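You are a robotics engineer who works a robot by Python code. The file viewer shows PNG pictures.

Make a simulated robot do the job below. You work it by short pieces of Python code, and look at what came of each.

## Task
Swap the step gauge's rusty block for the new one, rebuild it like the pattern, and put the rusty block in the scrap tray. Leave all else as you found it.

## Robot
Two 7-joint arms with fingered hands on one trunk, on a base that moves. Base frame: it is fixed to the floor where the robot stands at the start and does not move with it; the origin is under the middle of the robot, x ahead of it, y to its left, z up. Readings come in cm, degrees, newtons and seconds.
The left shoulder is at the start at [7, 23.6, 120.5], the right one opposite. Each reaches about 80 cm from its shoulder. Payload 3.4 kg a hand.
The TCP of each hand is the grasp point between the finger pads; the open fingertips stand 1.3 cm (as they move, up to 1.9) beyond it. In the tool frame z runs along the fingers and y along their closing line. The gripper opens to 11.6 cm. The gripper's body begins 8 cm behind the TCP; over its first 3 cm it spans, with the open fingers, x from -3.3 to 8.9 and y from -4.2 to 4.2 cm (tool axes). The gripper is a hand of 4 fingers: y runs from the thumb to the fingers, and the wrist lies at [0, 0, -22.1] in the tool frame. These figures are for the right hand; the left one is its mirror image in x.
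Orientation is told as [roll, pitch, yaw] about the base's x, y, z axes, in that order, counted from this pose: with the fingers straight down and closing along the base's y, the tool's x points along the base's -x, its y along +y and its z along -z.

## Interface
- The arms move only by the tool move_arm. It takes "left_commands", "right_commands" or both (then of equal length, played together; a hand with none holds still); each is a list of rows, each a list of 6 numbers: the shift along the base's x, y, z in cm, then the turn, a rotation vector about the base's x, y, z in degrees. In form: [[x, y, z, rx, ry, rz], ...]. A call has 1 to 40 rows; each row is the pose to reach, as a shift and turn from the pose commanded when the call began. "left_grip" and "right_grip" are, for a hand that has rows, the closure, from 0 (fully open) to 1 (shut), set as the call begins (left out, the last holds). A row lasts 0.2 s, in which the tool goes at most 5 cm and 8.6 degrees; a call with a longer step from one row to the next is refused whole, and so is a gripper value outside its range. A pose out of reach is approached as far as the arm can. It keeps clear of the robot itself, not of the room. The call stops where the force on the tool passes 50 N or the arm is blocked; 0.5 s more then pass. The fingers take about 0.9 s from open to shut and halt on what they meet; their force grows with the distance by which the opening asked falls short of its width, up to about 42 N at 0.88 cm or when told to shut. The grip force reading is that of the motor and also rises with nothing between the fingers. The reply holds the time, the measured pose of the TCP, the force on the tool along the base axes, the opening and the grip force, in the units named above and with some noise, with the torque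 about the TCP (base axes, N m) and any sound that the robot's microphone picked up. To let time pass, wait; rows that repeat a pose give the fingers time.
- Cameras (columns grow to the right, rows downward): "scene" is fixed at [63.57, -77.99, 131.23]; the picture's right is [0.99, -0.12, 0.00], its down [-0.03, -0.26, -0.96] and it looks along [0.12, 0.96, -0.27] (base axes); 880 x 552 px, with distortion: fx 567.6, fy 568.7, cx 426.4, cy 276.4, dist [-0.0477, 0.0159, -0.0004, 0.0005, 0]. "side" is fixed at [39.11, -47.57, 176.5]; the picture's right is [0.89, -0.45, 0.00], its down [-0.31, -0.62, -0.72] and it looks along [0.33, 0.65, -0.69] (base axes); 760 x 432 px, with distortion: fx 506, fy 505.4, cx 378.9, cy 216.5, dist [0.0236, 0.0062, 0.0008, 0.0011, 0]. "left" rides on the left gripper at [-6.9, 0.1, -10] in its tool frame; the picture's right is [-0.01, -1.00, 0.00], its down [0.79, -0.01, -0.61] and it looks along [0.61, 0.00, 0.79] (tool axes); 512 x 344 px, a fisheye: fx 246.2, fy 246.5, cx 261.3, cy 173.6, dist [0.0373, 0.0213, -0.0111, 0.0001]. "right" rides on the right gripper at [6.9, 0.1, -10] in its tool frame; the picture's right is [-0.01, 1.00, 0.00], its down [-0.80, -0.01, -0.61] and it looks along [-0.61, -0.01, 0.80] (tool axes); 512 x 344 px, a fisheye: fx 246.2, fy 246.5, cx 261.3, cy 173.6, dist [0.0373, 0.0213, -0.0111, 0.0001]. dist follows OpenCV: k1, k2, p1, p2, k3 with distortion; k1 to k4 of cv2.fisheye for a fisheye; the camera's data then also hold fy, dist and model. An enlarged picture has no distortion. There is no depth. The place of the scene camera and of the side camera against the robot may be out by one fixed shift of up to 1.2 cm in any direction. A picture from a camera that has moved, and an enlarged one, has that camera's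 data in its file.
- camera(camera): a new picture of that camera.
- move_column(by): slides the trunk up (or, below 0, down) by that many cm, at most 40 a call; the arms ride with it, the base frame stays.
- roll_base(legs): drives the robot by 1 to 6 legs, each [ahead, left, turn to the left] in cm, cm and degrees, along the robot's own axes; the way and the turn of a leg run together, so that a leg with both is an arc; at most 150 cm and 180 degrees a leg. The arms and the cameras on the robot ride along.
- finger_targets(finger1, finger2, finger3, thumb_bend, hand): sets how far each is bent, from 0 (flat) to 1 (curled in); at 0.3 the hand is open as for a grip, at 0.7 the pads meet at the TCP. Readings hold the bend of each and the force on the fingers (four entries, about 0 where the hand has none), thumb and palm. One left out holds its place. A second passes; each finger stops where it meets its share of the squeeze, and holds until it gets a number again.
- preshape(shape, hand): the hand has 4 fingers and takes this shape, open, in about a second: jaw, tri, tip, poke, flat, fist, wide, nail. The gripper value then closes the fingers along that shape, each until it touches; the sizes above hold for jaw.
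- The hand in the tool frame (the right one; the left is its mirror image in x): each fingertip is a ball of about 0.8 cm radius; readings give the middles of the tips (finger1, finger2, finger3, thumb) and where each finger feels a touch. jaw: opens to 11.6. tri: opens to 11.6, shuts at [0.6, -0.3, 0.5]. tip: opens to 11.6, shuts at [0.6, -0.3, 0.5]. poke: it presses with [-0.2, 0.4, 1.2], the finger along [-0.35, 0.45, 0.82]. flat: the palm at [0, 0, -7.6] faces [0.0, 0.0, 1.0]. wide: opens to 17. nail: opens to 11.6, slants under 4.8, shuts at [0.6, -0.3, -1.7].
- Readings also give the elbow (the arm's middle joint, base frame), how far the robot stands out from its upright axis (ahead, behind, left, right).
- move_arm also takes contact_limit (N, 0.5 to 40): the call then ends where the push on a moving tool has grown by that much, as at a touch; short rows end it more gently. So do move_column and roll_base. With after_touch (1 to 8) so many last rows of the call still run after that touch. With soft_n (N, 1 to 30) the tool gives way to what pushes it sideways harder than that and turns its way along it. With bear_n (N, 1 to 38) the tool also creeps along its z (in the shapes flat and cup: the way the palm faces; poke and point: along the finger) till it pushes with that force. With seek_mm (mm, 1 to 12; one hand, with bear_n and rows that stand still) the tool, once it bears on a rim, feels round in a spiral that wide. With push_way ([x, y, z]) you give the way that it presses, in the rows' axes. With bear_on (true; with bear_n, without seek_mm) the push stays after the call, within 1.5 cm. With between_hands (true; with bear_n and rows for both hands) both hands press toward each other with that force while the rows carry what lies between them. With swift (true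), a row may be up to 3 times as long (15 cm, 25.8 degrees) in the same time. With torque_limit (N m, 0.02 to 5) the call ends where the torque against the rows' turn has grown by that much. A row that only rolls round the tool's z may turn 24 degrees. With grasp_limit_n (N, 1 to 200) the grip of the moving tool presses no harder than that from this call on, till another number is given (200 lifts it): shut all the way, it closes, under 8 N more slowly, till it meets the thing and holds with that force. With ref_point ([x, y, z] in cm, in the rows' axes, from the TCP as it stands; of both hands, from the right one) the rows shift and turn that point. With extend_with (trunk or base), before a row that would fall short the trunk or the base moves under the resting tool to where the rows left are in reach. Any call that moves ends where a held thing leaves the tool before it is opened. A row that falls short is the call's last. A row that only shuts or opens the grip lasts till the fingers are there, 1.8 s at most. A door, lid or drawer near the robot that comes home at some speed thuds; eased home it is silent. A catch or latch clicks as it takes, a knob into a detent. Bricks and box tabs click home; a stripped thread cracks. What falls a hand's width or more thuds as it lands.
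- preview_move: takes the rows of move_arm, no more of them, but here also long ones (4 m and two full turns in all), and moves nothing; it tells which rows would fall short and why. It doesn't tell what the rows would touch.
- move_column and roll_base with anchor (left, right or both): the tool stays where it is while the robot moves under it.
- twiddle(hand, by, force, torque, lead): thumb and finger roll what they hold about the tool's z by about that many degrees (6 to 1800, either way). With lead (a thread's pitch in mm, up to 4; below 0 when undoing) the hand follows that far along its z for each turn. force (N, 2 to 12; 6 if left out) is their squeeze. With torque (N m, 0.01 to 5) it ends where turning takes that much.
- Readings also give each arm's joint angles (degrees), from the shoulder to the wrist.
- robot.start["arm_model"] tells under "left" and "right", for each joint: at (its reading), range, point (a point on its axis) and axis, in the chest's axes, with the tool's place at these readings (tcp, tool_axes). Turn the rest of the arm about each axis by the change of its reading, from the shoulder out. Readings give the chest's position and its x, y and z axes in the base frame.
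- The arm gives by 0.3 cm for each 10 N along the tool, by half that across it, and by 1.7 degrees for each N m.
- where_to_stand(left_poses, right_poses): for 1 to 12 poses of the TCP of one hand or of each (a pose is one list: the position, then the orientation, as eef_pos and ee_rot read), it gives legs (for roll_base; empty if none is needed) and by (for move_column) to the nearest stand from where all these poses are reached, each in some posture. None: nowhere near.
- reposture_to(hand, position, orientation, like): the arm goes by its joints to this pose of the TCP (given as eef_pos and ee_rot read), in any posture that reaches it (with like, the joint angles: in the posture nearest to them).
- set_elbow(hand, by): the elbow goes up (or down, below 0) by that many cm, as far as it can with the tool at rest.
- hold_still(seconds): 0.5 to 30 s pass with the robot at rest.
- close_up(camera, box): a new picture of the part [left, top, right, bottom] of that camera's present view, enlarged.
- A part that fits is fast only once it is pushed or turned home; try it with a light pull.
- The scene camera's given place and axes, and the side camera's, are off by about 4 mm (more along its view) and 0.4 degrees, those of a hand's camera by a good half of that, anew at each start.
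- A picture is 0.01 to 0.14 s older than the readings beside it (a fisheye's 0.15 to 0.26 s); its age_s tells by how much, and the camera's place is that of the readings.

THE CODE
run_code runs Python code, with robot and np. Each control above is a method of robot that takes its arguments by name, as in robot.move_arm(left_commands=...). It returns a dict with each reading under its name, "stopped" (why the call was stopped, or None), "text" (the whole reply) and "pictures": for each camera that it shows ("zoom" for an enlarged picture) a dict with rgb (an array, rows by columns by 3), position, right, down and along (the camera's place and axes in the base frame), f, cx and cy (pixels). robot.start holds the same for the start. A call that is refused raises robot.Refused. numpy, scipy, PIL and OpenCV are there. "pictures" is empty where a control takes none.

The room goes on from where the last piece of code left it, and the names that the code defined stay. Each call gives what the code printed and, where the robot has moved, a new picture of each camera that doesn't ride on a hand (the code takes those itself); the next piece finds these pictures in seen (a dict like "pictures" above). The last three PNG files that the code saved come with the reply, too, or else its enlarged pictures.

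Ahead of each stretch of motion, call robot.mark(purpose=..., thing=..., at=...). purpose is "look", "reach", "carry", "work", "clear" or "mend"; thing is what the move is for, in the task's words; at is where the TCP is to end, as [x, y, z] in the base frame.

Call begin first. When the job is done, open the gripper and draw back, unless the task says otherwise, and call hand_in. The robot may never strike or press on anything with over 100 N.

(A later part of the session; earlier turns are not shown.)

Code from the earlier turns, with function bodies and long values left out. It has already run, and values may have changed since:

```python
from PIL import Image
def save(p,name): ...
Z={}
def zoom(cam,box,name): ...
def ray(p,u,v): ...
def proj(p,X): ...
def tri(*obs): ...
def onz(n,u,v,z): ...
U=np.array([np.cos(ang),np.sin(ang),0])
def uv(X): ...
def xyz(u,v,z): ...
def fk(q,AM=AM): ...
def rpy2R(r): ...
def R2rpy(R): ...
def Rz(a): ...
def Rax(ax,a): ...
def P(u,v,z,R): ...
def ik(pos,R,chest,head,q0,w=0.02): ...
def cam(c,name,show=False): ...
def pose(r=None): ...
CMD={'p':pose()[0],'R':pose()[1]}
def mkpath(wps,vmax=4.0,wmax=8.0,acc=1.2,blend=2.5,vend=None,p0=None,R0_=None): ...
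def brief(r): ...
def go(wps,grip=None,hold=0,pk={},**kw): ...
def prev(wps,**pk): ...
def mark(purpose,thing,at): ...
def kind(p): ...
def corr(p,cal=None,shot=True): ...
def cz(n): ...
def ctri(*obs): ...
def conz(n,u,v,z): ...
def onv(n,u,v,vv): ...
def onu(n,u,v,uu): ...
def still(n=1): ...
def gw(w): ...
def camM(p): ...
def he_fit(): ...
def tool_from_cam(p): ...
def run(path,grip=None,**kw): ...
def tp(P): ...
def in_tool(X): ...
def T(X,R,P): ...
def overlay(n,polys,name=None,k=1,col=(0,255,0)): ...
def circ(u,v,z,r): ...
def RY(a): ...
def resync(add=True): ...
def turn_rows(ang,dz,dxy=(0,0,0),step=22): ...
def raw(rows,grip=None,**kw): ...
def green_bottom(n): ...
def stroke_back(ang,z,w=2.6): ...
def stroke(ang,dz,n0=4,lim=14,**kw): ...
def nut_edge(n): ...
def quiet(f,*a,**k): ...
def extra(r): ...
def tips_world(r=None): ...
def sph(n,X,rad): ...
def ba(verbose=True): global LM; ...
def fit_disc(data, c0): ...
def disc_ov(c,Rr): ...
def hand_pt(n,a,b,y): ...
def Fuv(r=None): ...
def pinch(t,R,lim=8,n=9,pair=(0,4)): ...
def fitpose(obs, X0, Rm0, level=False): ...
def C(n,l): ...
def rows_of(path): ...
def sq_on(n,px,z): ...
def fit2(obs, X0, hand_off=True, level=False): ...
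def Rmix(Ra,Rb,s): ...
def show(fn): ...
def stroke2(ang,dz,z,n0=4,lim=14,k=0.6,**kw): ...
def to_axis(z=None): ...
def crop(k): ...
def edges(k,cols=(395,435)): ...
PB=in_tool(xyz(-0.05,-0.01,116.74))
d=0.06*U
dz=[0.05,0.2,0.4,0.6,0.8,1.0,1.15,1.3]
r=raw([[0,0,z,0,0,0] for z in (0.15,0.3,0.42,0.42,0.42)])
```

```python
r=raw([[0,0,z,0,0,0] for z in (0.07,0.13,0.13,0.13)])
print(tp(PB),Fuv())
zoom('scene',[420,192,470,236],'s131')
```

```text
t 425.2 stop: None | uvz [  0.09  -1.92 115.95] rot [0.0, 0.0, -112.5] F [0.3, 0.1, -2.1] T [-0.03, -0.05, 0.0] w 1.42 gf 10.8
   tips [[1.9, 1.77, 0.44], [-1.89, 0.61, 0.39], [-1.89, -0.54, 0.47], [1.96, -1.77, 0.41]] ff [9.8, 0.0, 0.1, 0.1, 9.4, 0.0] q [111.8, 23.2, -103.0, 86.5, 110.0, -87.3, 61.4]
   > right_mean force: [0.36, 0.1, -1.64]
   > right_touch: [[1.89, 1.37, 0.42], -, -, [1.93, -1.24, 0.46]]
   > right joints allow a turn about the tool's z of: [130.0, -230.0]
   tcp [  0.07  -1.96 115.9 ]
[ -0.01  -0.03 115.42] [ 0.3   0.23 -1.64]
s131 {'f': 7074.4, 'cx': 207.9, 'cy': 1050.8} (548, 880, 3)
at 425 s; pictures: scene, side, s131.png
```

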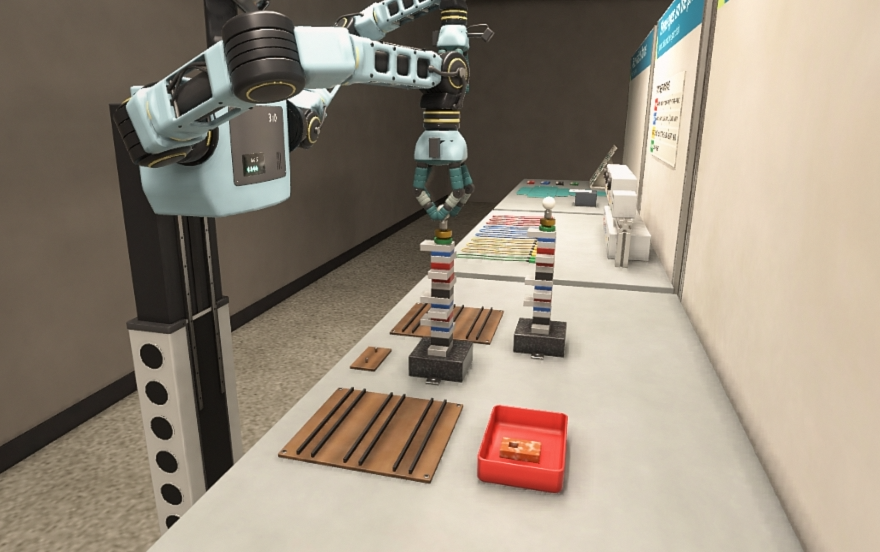

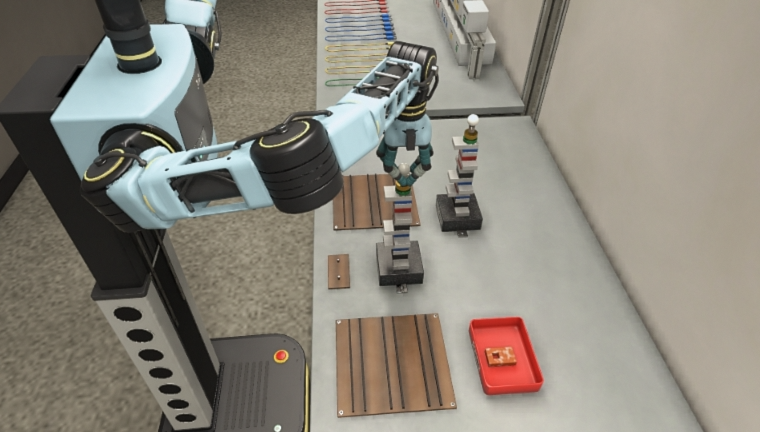

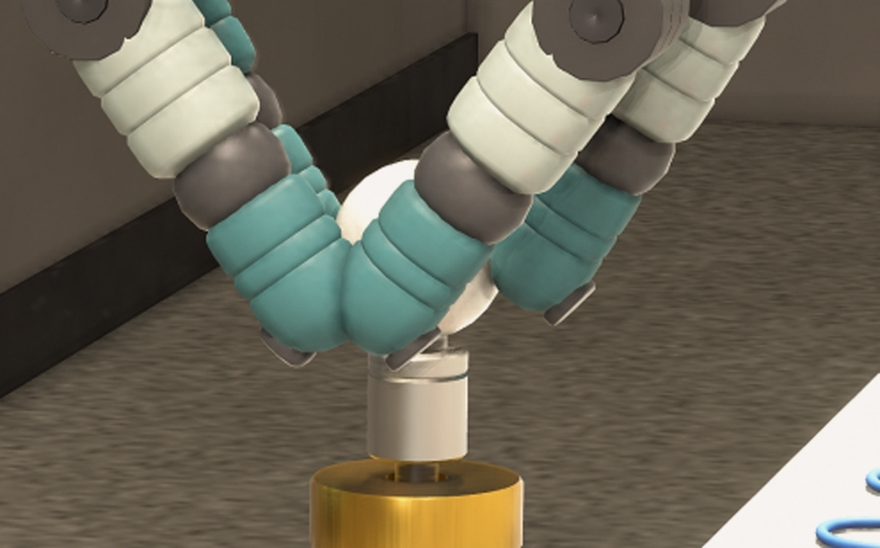

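```python
p0=CMD['p'].copy(); Rc=CMD['R'].copy()
qf=xyz(-10,-22,121)
rows=[[0]*6]*2+rows_of(mkpath([(p0+np.array([0,0,4.0]),Rc),(qf,Rc)],vmax=4.0,blend=2.5))
pv=robot.preview_move(right_commands=rows); print(pv['text'])
if 'every row' in pv['text']:
    mark('clear','ball',qf)
    r=raw(rows,grip=0.0)
zoom('scene',[395,185,590,390],'s132')
zoom('side',[365,105,500,300],'d132')
zoom('scene',[465,395,585,500],'s132t')
```

```text
every row is in reach
right fingertips at the last pose, as now bent (base frame): [[63.4, 4.2, 120.7], [60.8, 1.1, 120.7], [59.8, 1.5, 120.7], [60.0, 5.5, 120.7]]
t 429.7 stop: None | uvz [ -9.96 -21.89 120.91] rot [0.0, 0.1, -112.5] F [-0.1, 0.2, 0.2] T [-0.04, 0.01, -0.01] w 11.56 gf 0.1
   tips [[1.9, 6.58, 0.52], [-1.86, 6.66, 0.55], [-1.93, -6.56, 0.47], [1.84, -6.55, 0.47]] ff [0.0, 0.0, 0.1, 0.0, 0.0, 0.1] q [123.0, 67.7, -100.7, 118.1, 110.3, -101.6, 52.2]
   > right joints allow a turn about the tool's z of: [120.0, -220.0]
   tcp [ -9.98 -21.87 120.97]
s132 {'f': 1513.9, 'cx': 262.5, 'cy': 244.2} (548, 880, 3)
d132 {'f': 1126.7, 'cx': 260.9, 'cy': 248.3} (434, 760, 3)
s132t {'f': 2911.3, 'cx': -70.3, 'cy': -608.7} (548, 880, 3)
at 430 s; pictures: scene, side, s132.png, d132.png, s132t.png
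```

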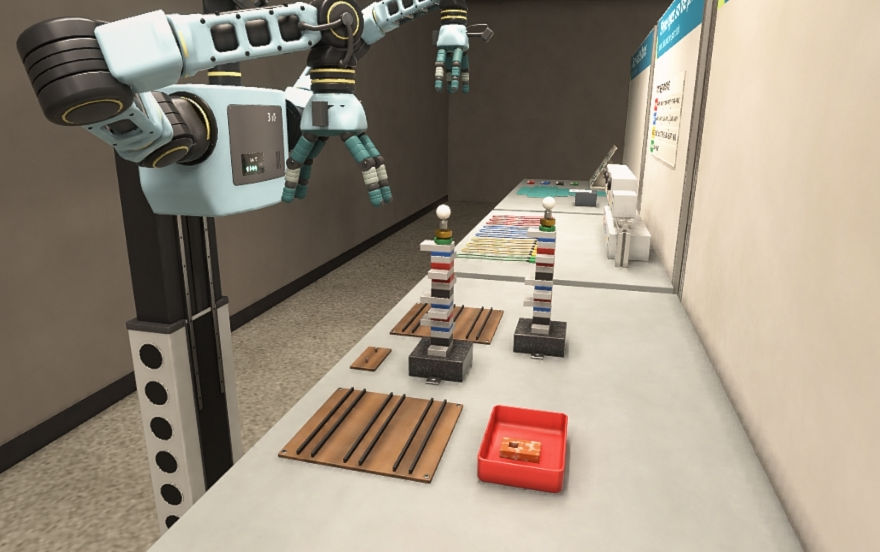

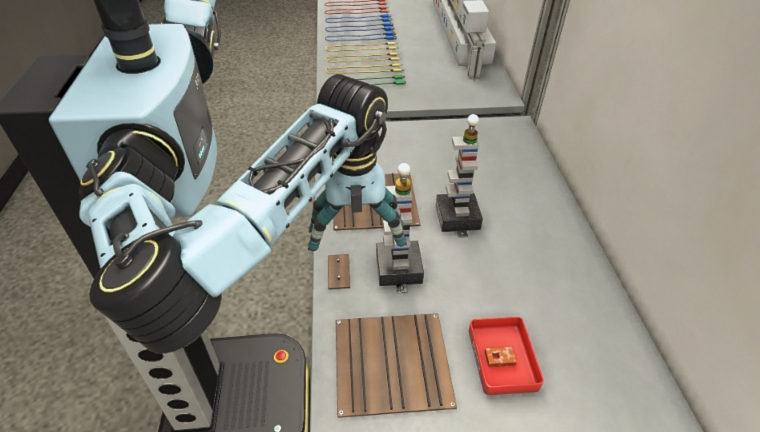

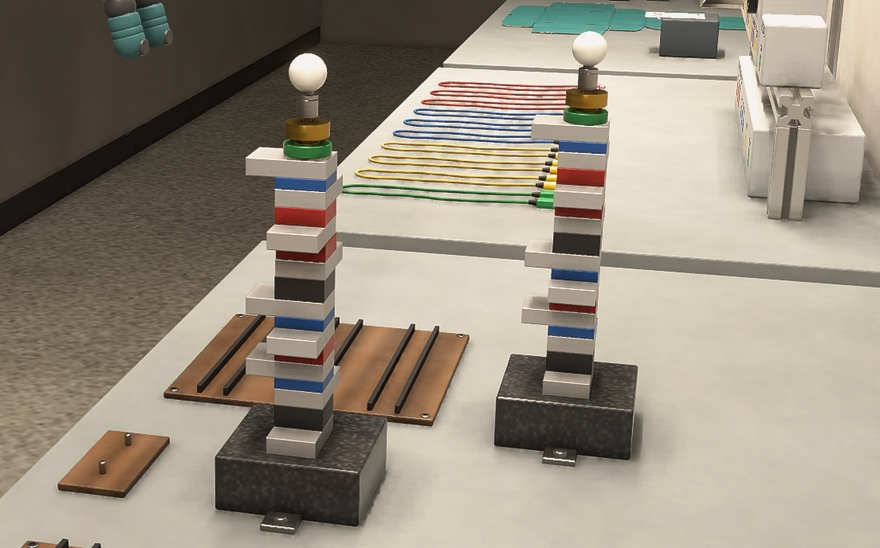

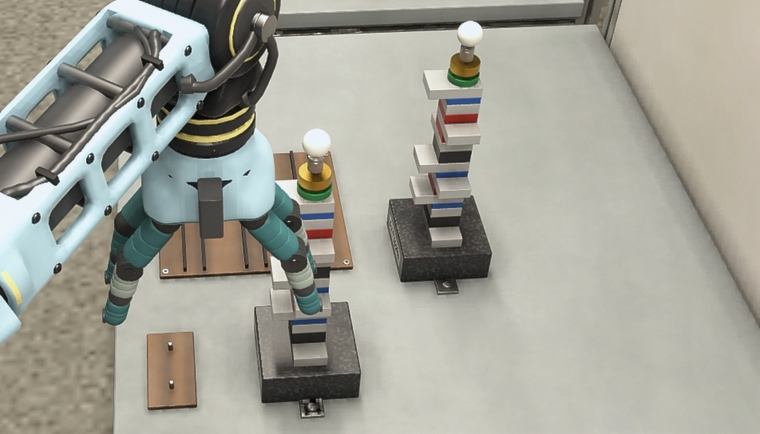

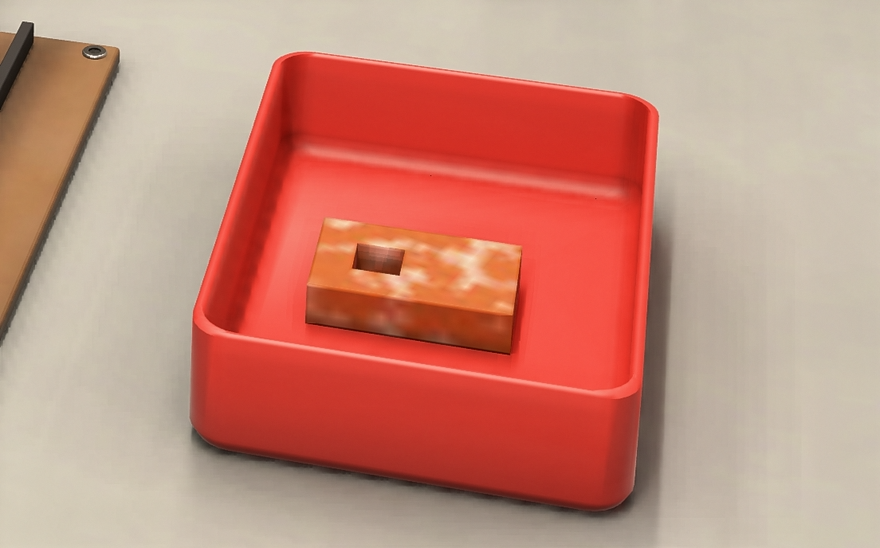

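```python
zoom('scene',[405,198,480,300],'g1'); zoom('scene',[510,190,585,285],'p1')
zoom('scene',[405,280,480,365],'g2'); zoom('scene',[505,262,580,342],'p2')
def mid(k): return Z[k]['rgb'][:,260:620]
Image.fromarray(np.vstack([np.hstack([mid('g1'),mid('p1')]),np.hstack([mid('g2'),mid('p2')])]).astype(np.uint8)).save('cmp1.png')
# same view as the very first close-up of the gauge
c0=Z['s_top']; print(c0['f'],c0['cx'],c0['cy'])
zoom('scene',[420,192,470,236],'fin')
b0=ctri(('s_top',430,103),('d126',370.5,135))
print('ball at first',onv('s_top',430,103,0))
sc=seen['scene']['rgb'].astype(np.uint8); s0=Z['scene0']['rgb'].astype(np.uint8)
Image.fromarray(np.vstack([s0[180:520,260:700],sc[180:520,260:700]])).resize((880,1360)).save('cmp2.png')
```

```text
g1 {'f': 3055.7, 'cx': 353.0, 'cy': 421.6} (548, 880, 3)
p1 {'f': 3270.0, 'cx': -259.9, 'cy': 498.5} (548, 880, 3)
g2 {'f': 3661.9, 'cx': 335.8, 'cy': -23.3} (548, 880, 3)
p2 {'f': 3884.9, 'cx': -357.0, 'cy': 98.3} (548, 880, 3)
3459.8 326.4 496.1
fin {'f': 7074.4, 'cx': 207.9, 'cy': 1050.8} (548, 880, 3)
ball at first [  0.02   0.   115.43]
at 430 s; pictures: cmp1.png, fin.png, cmp2.png
```

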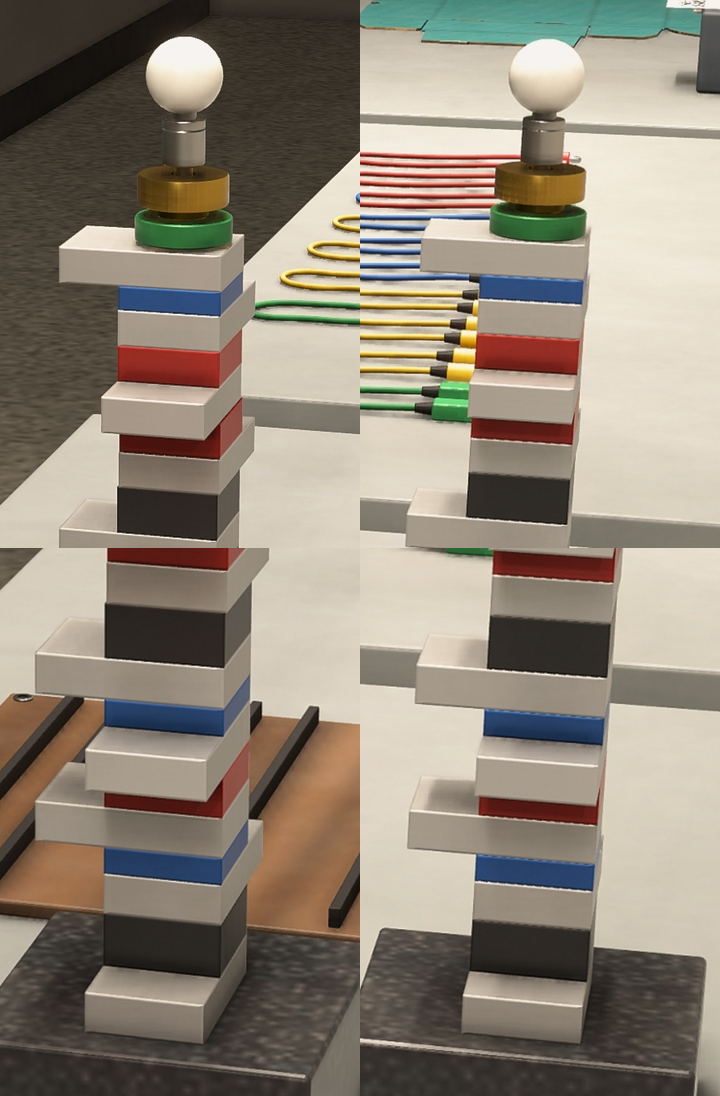

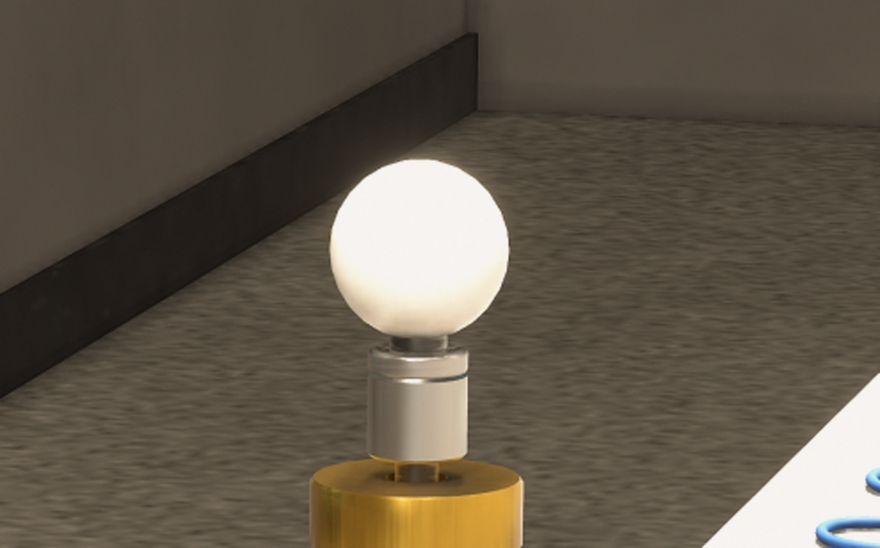

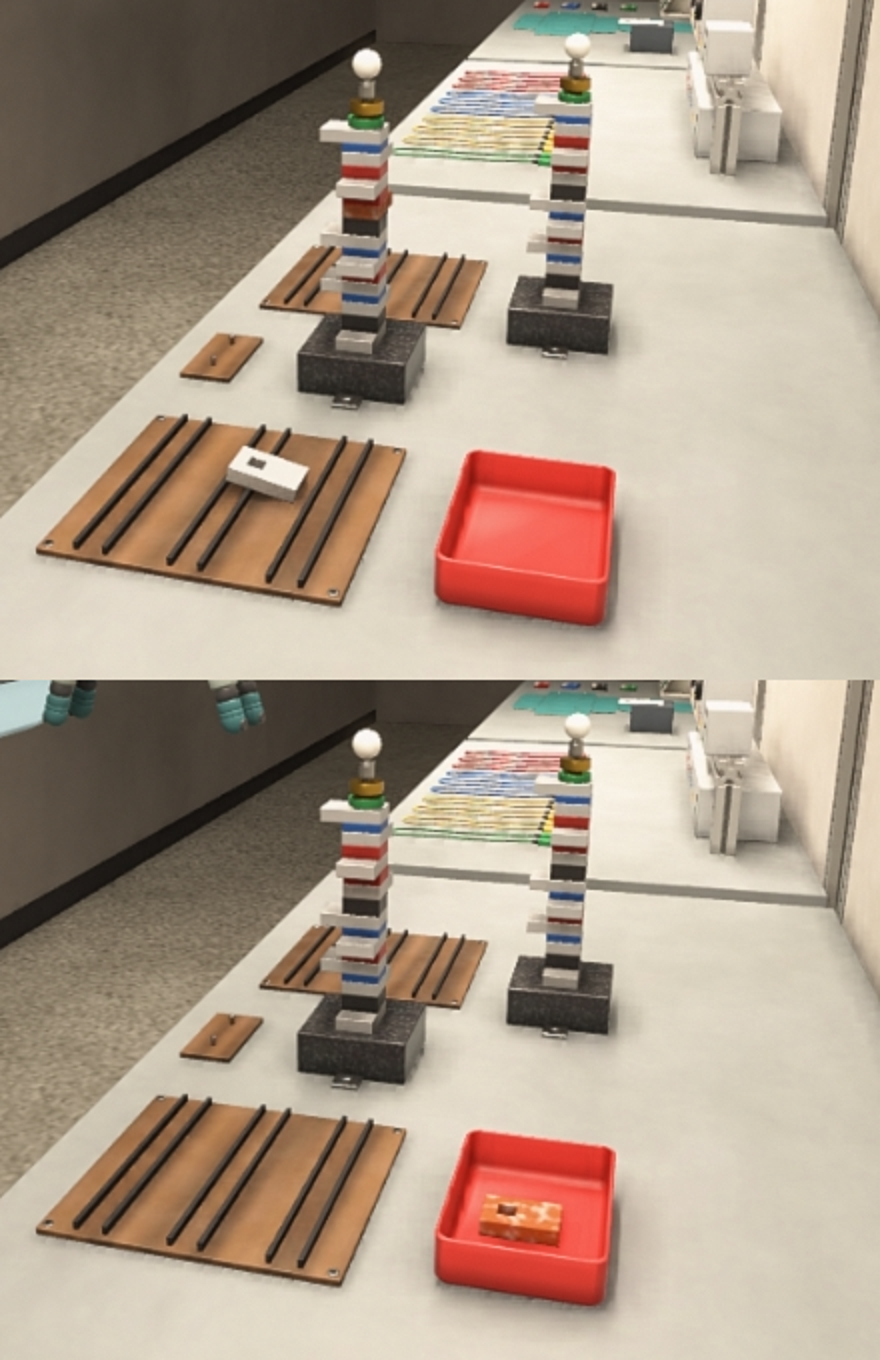

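```python
print('ball now',onv('fin',419.5,248,0),'at first',onv('s_top',430,103,0))
```

```text
ball now [  0.02  -0.   115.42] at first [  0.02   0.   115.43]
at 430 s; pictures: none, as the robot has not moved
```

Request:
hand_in()

```text
Handed in.
```

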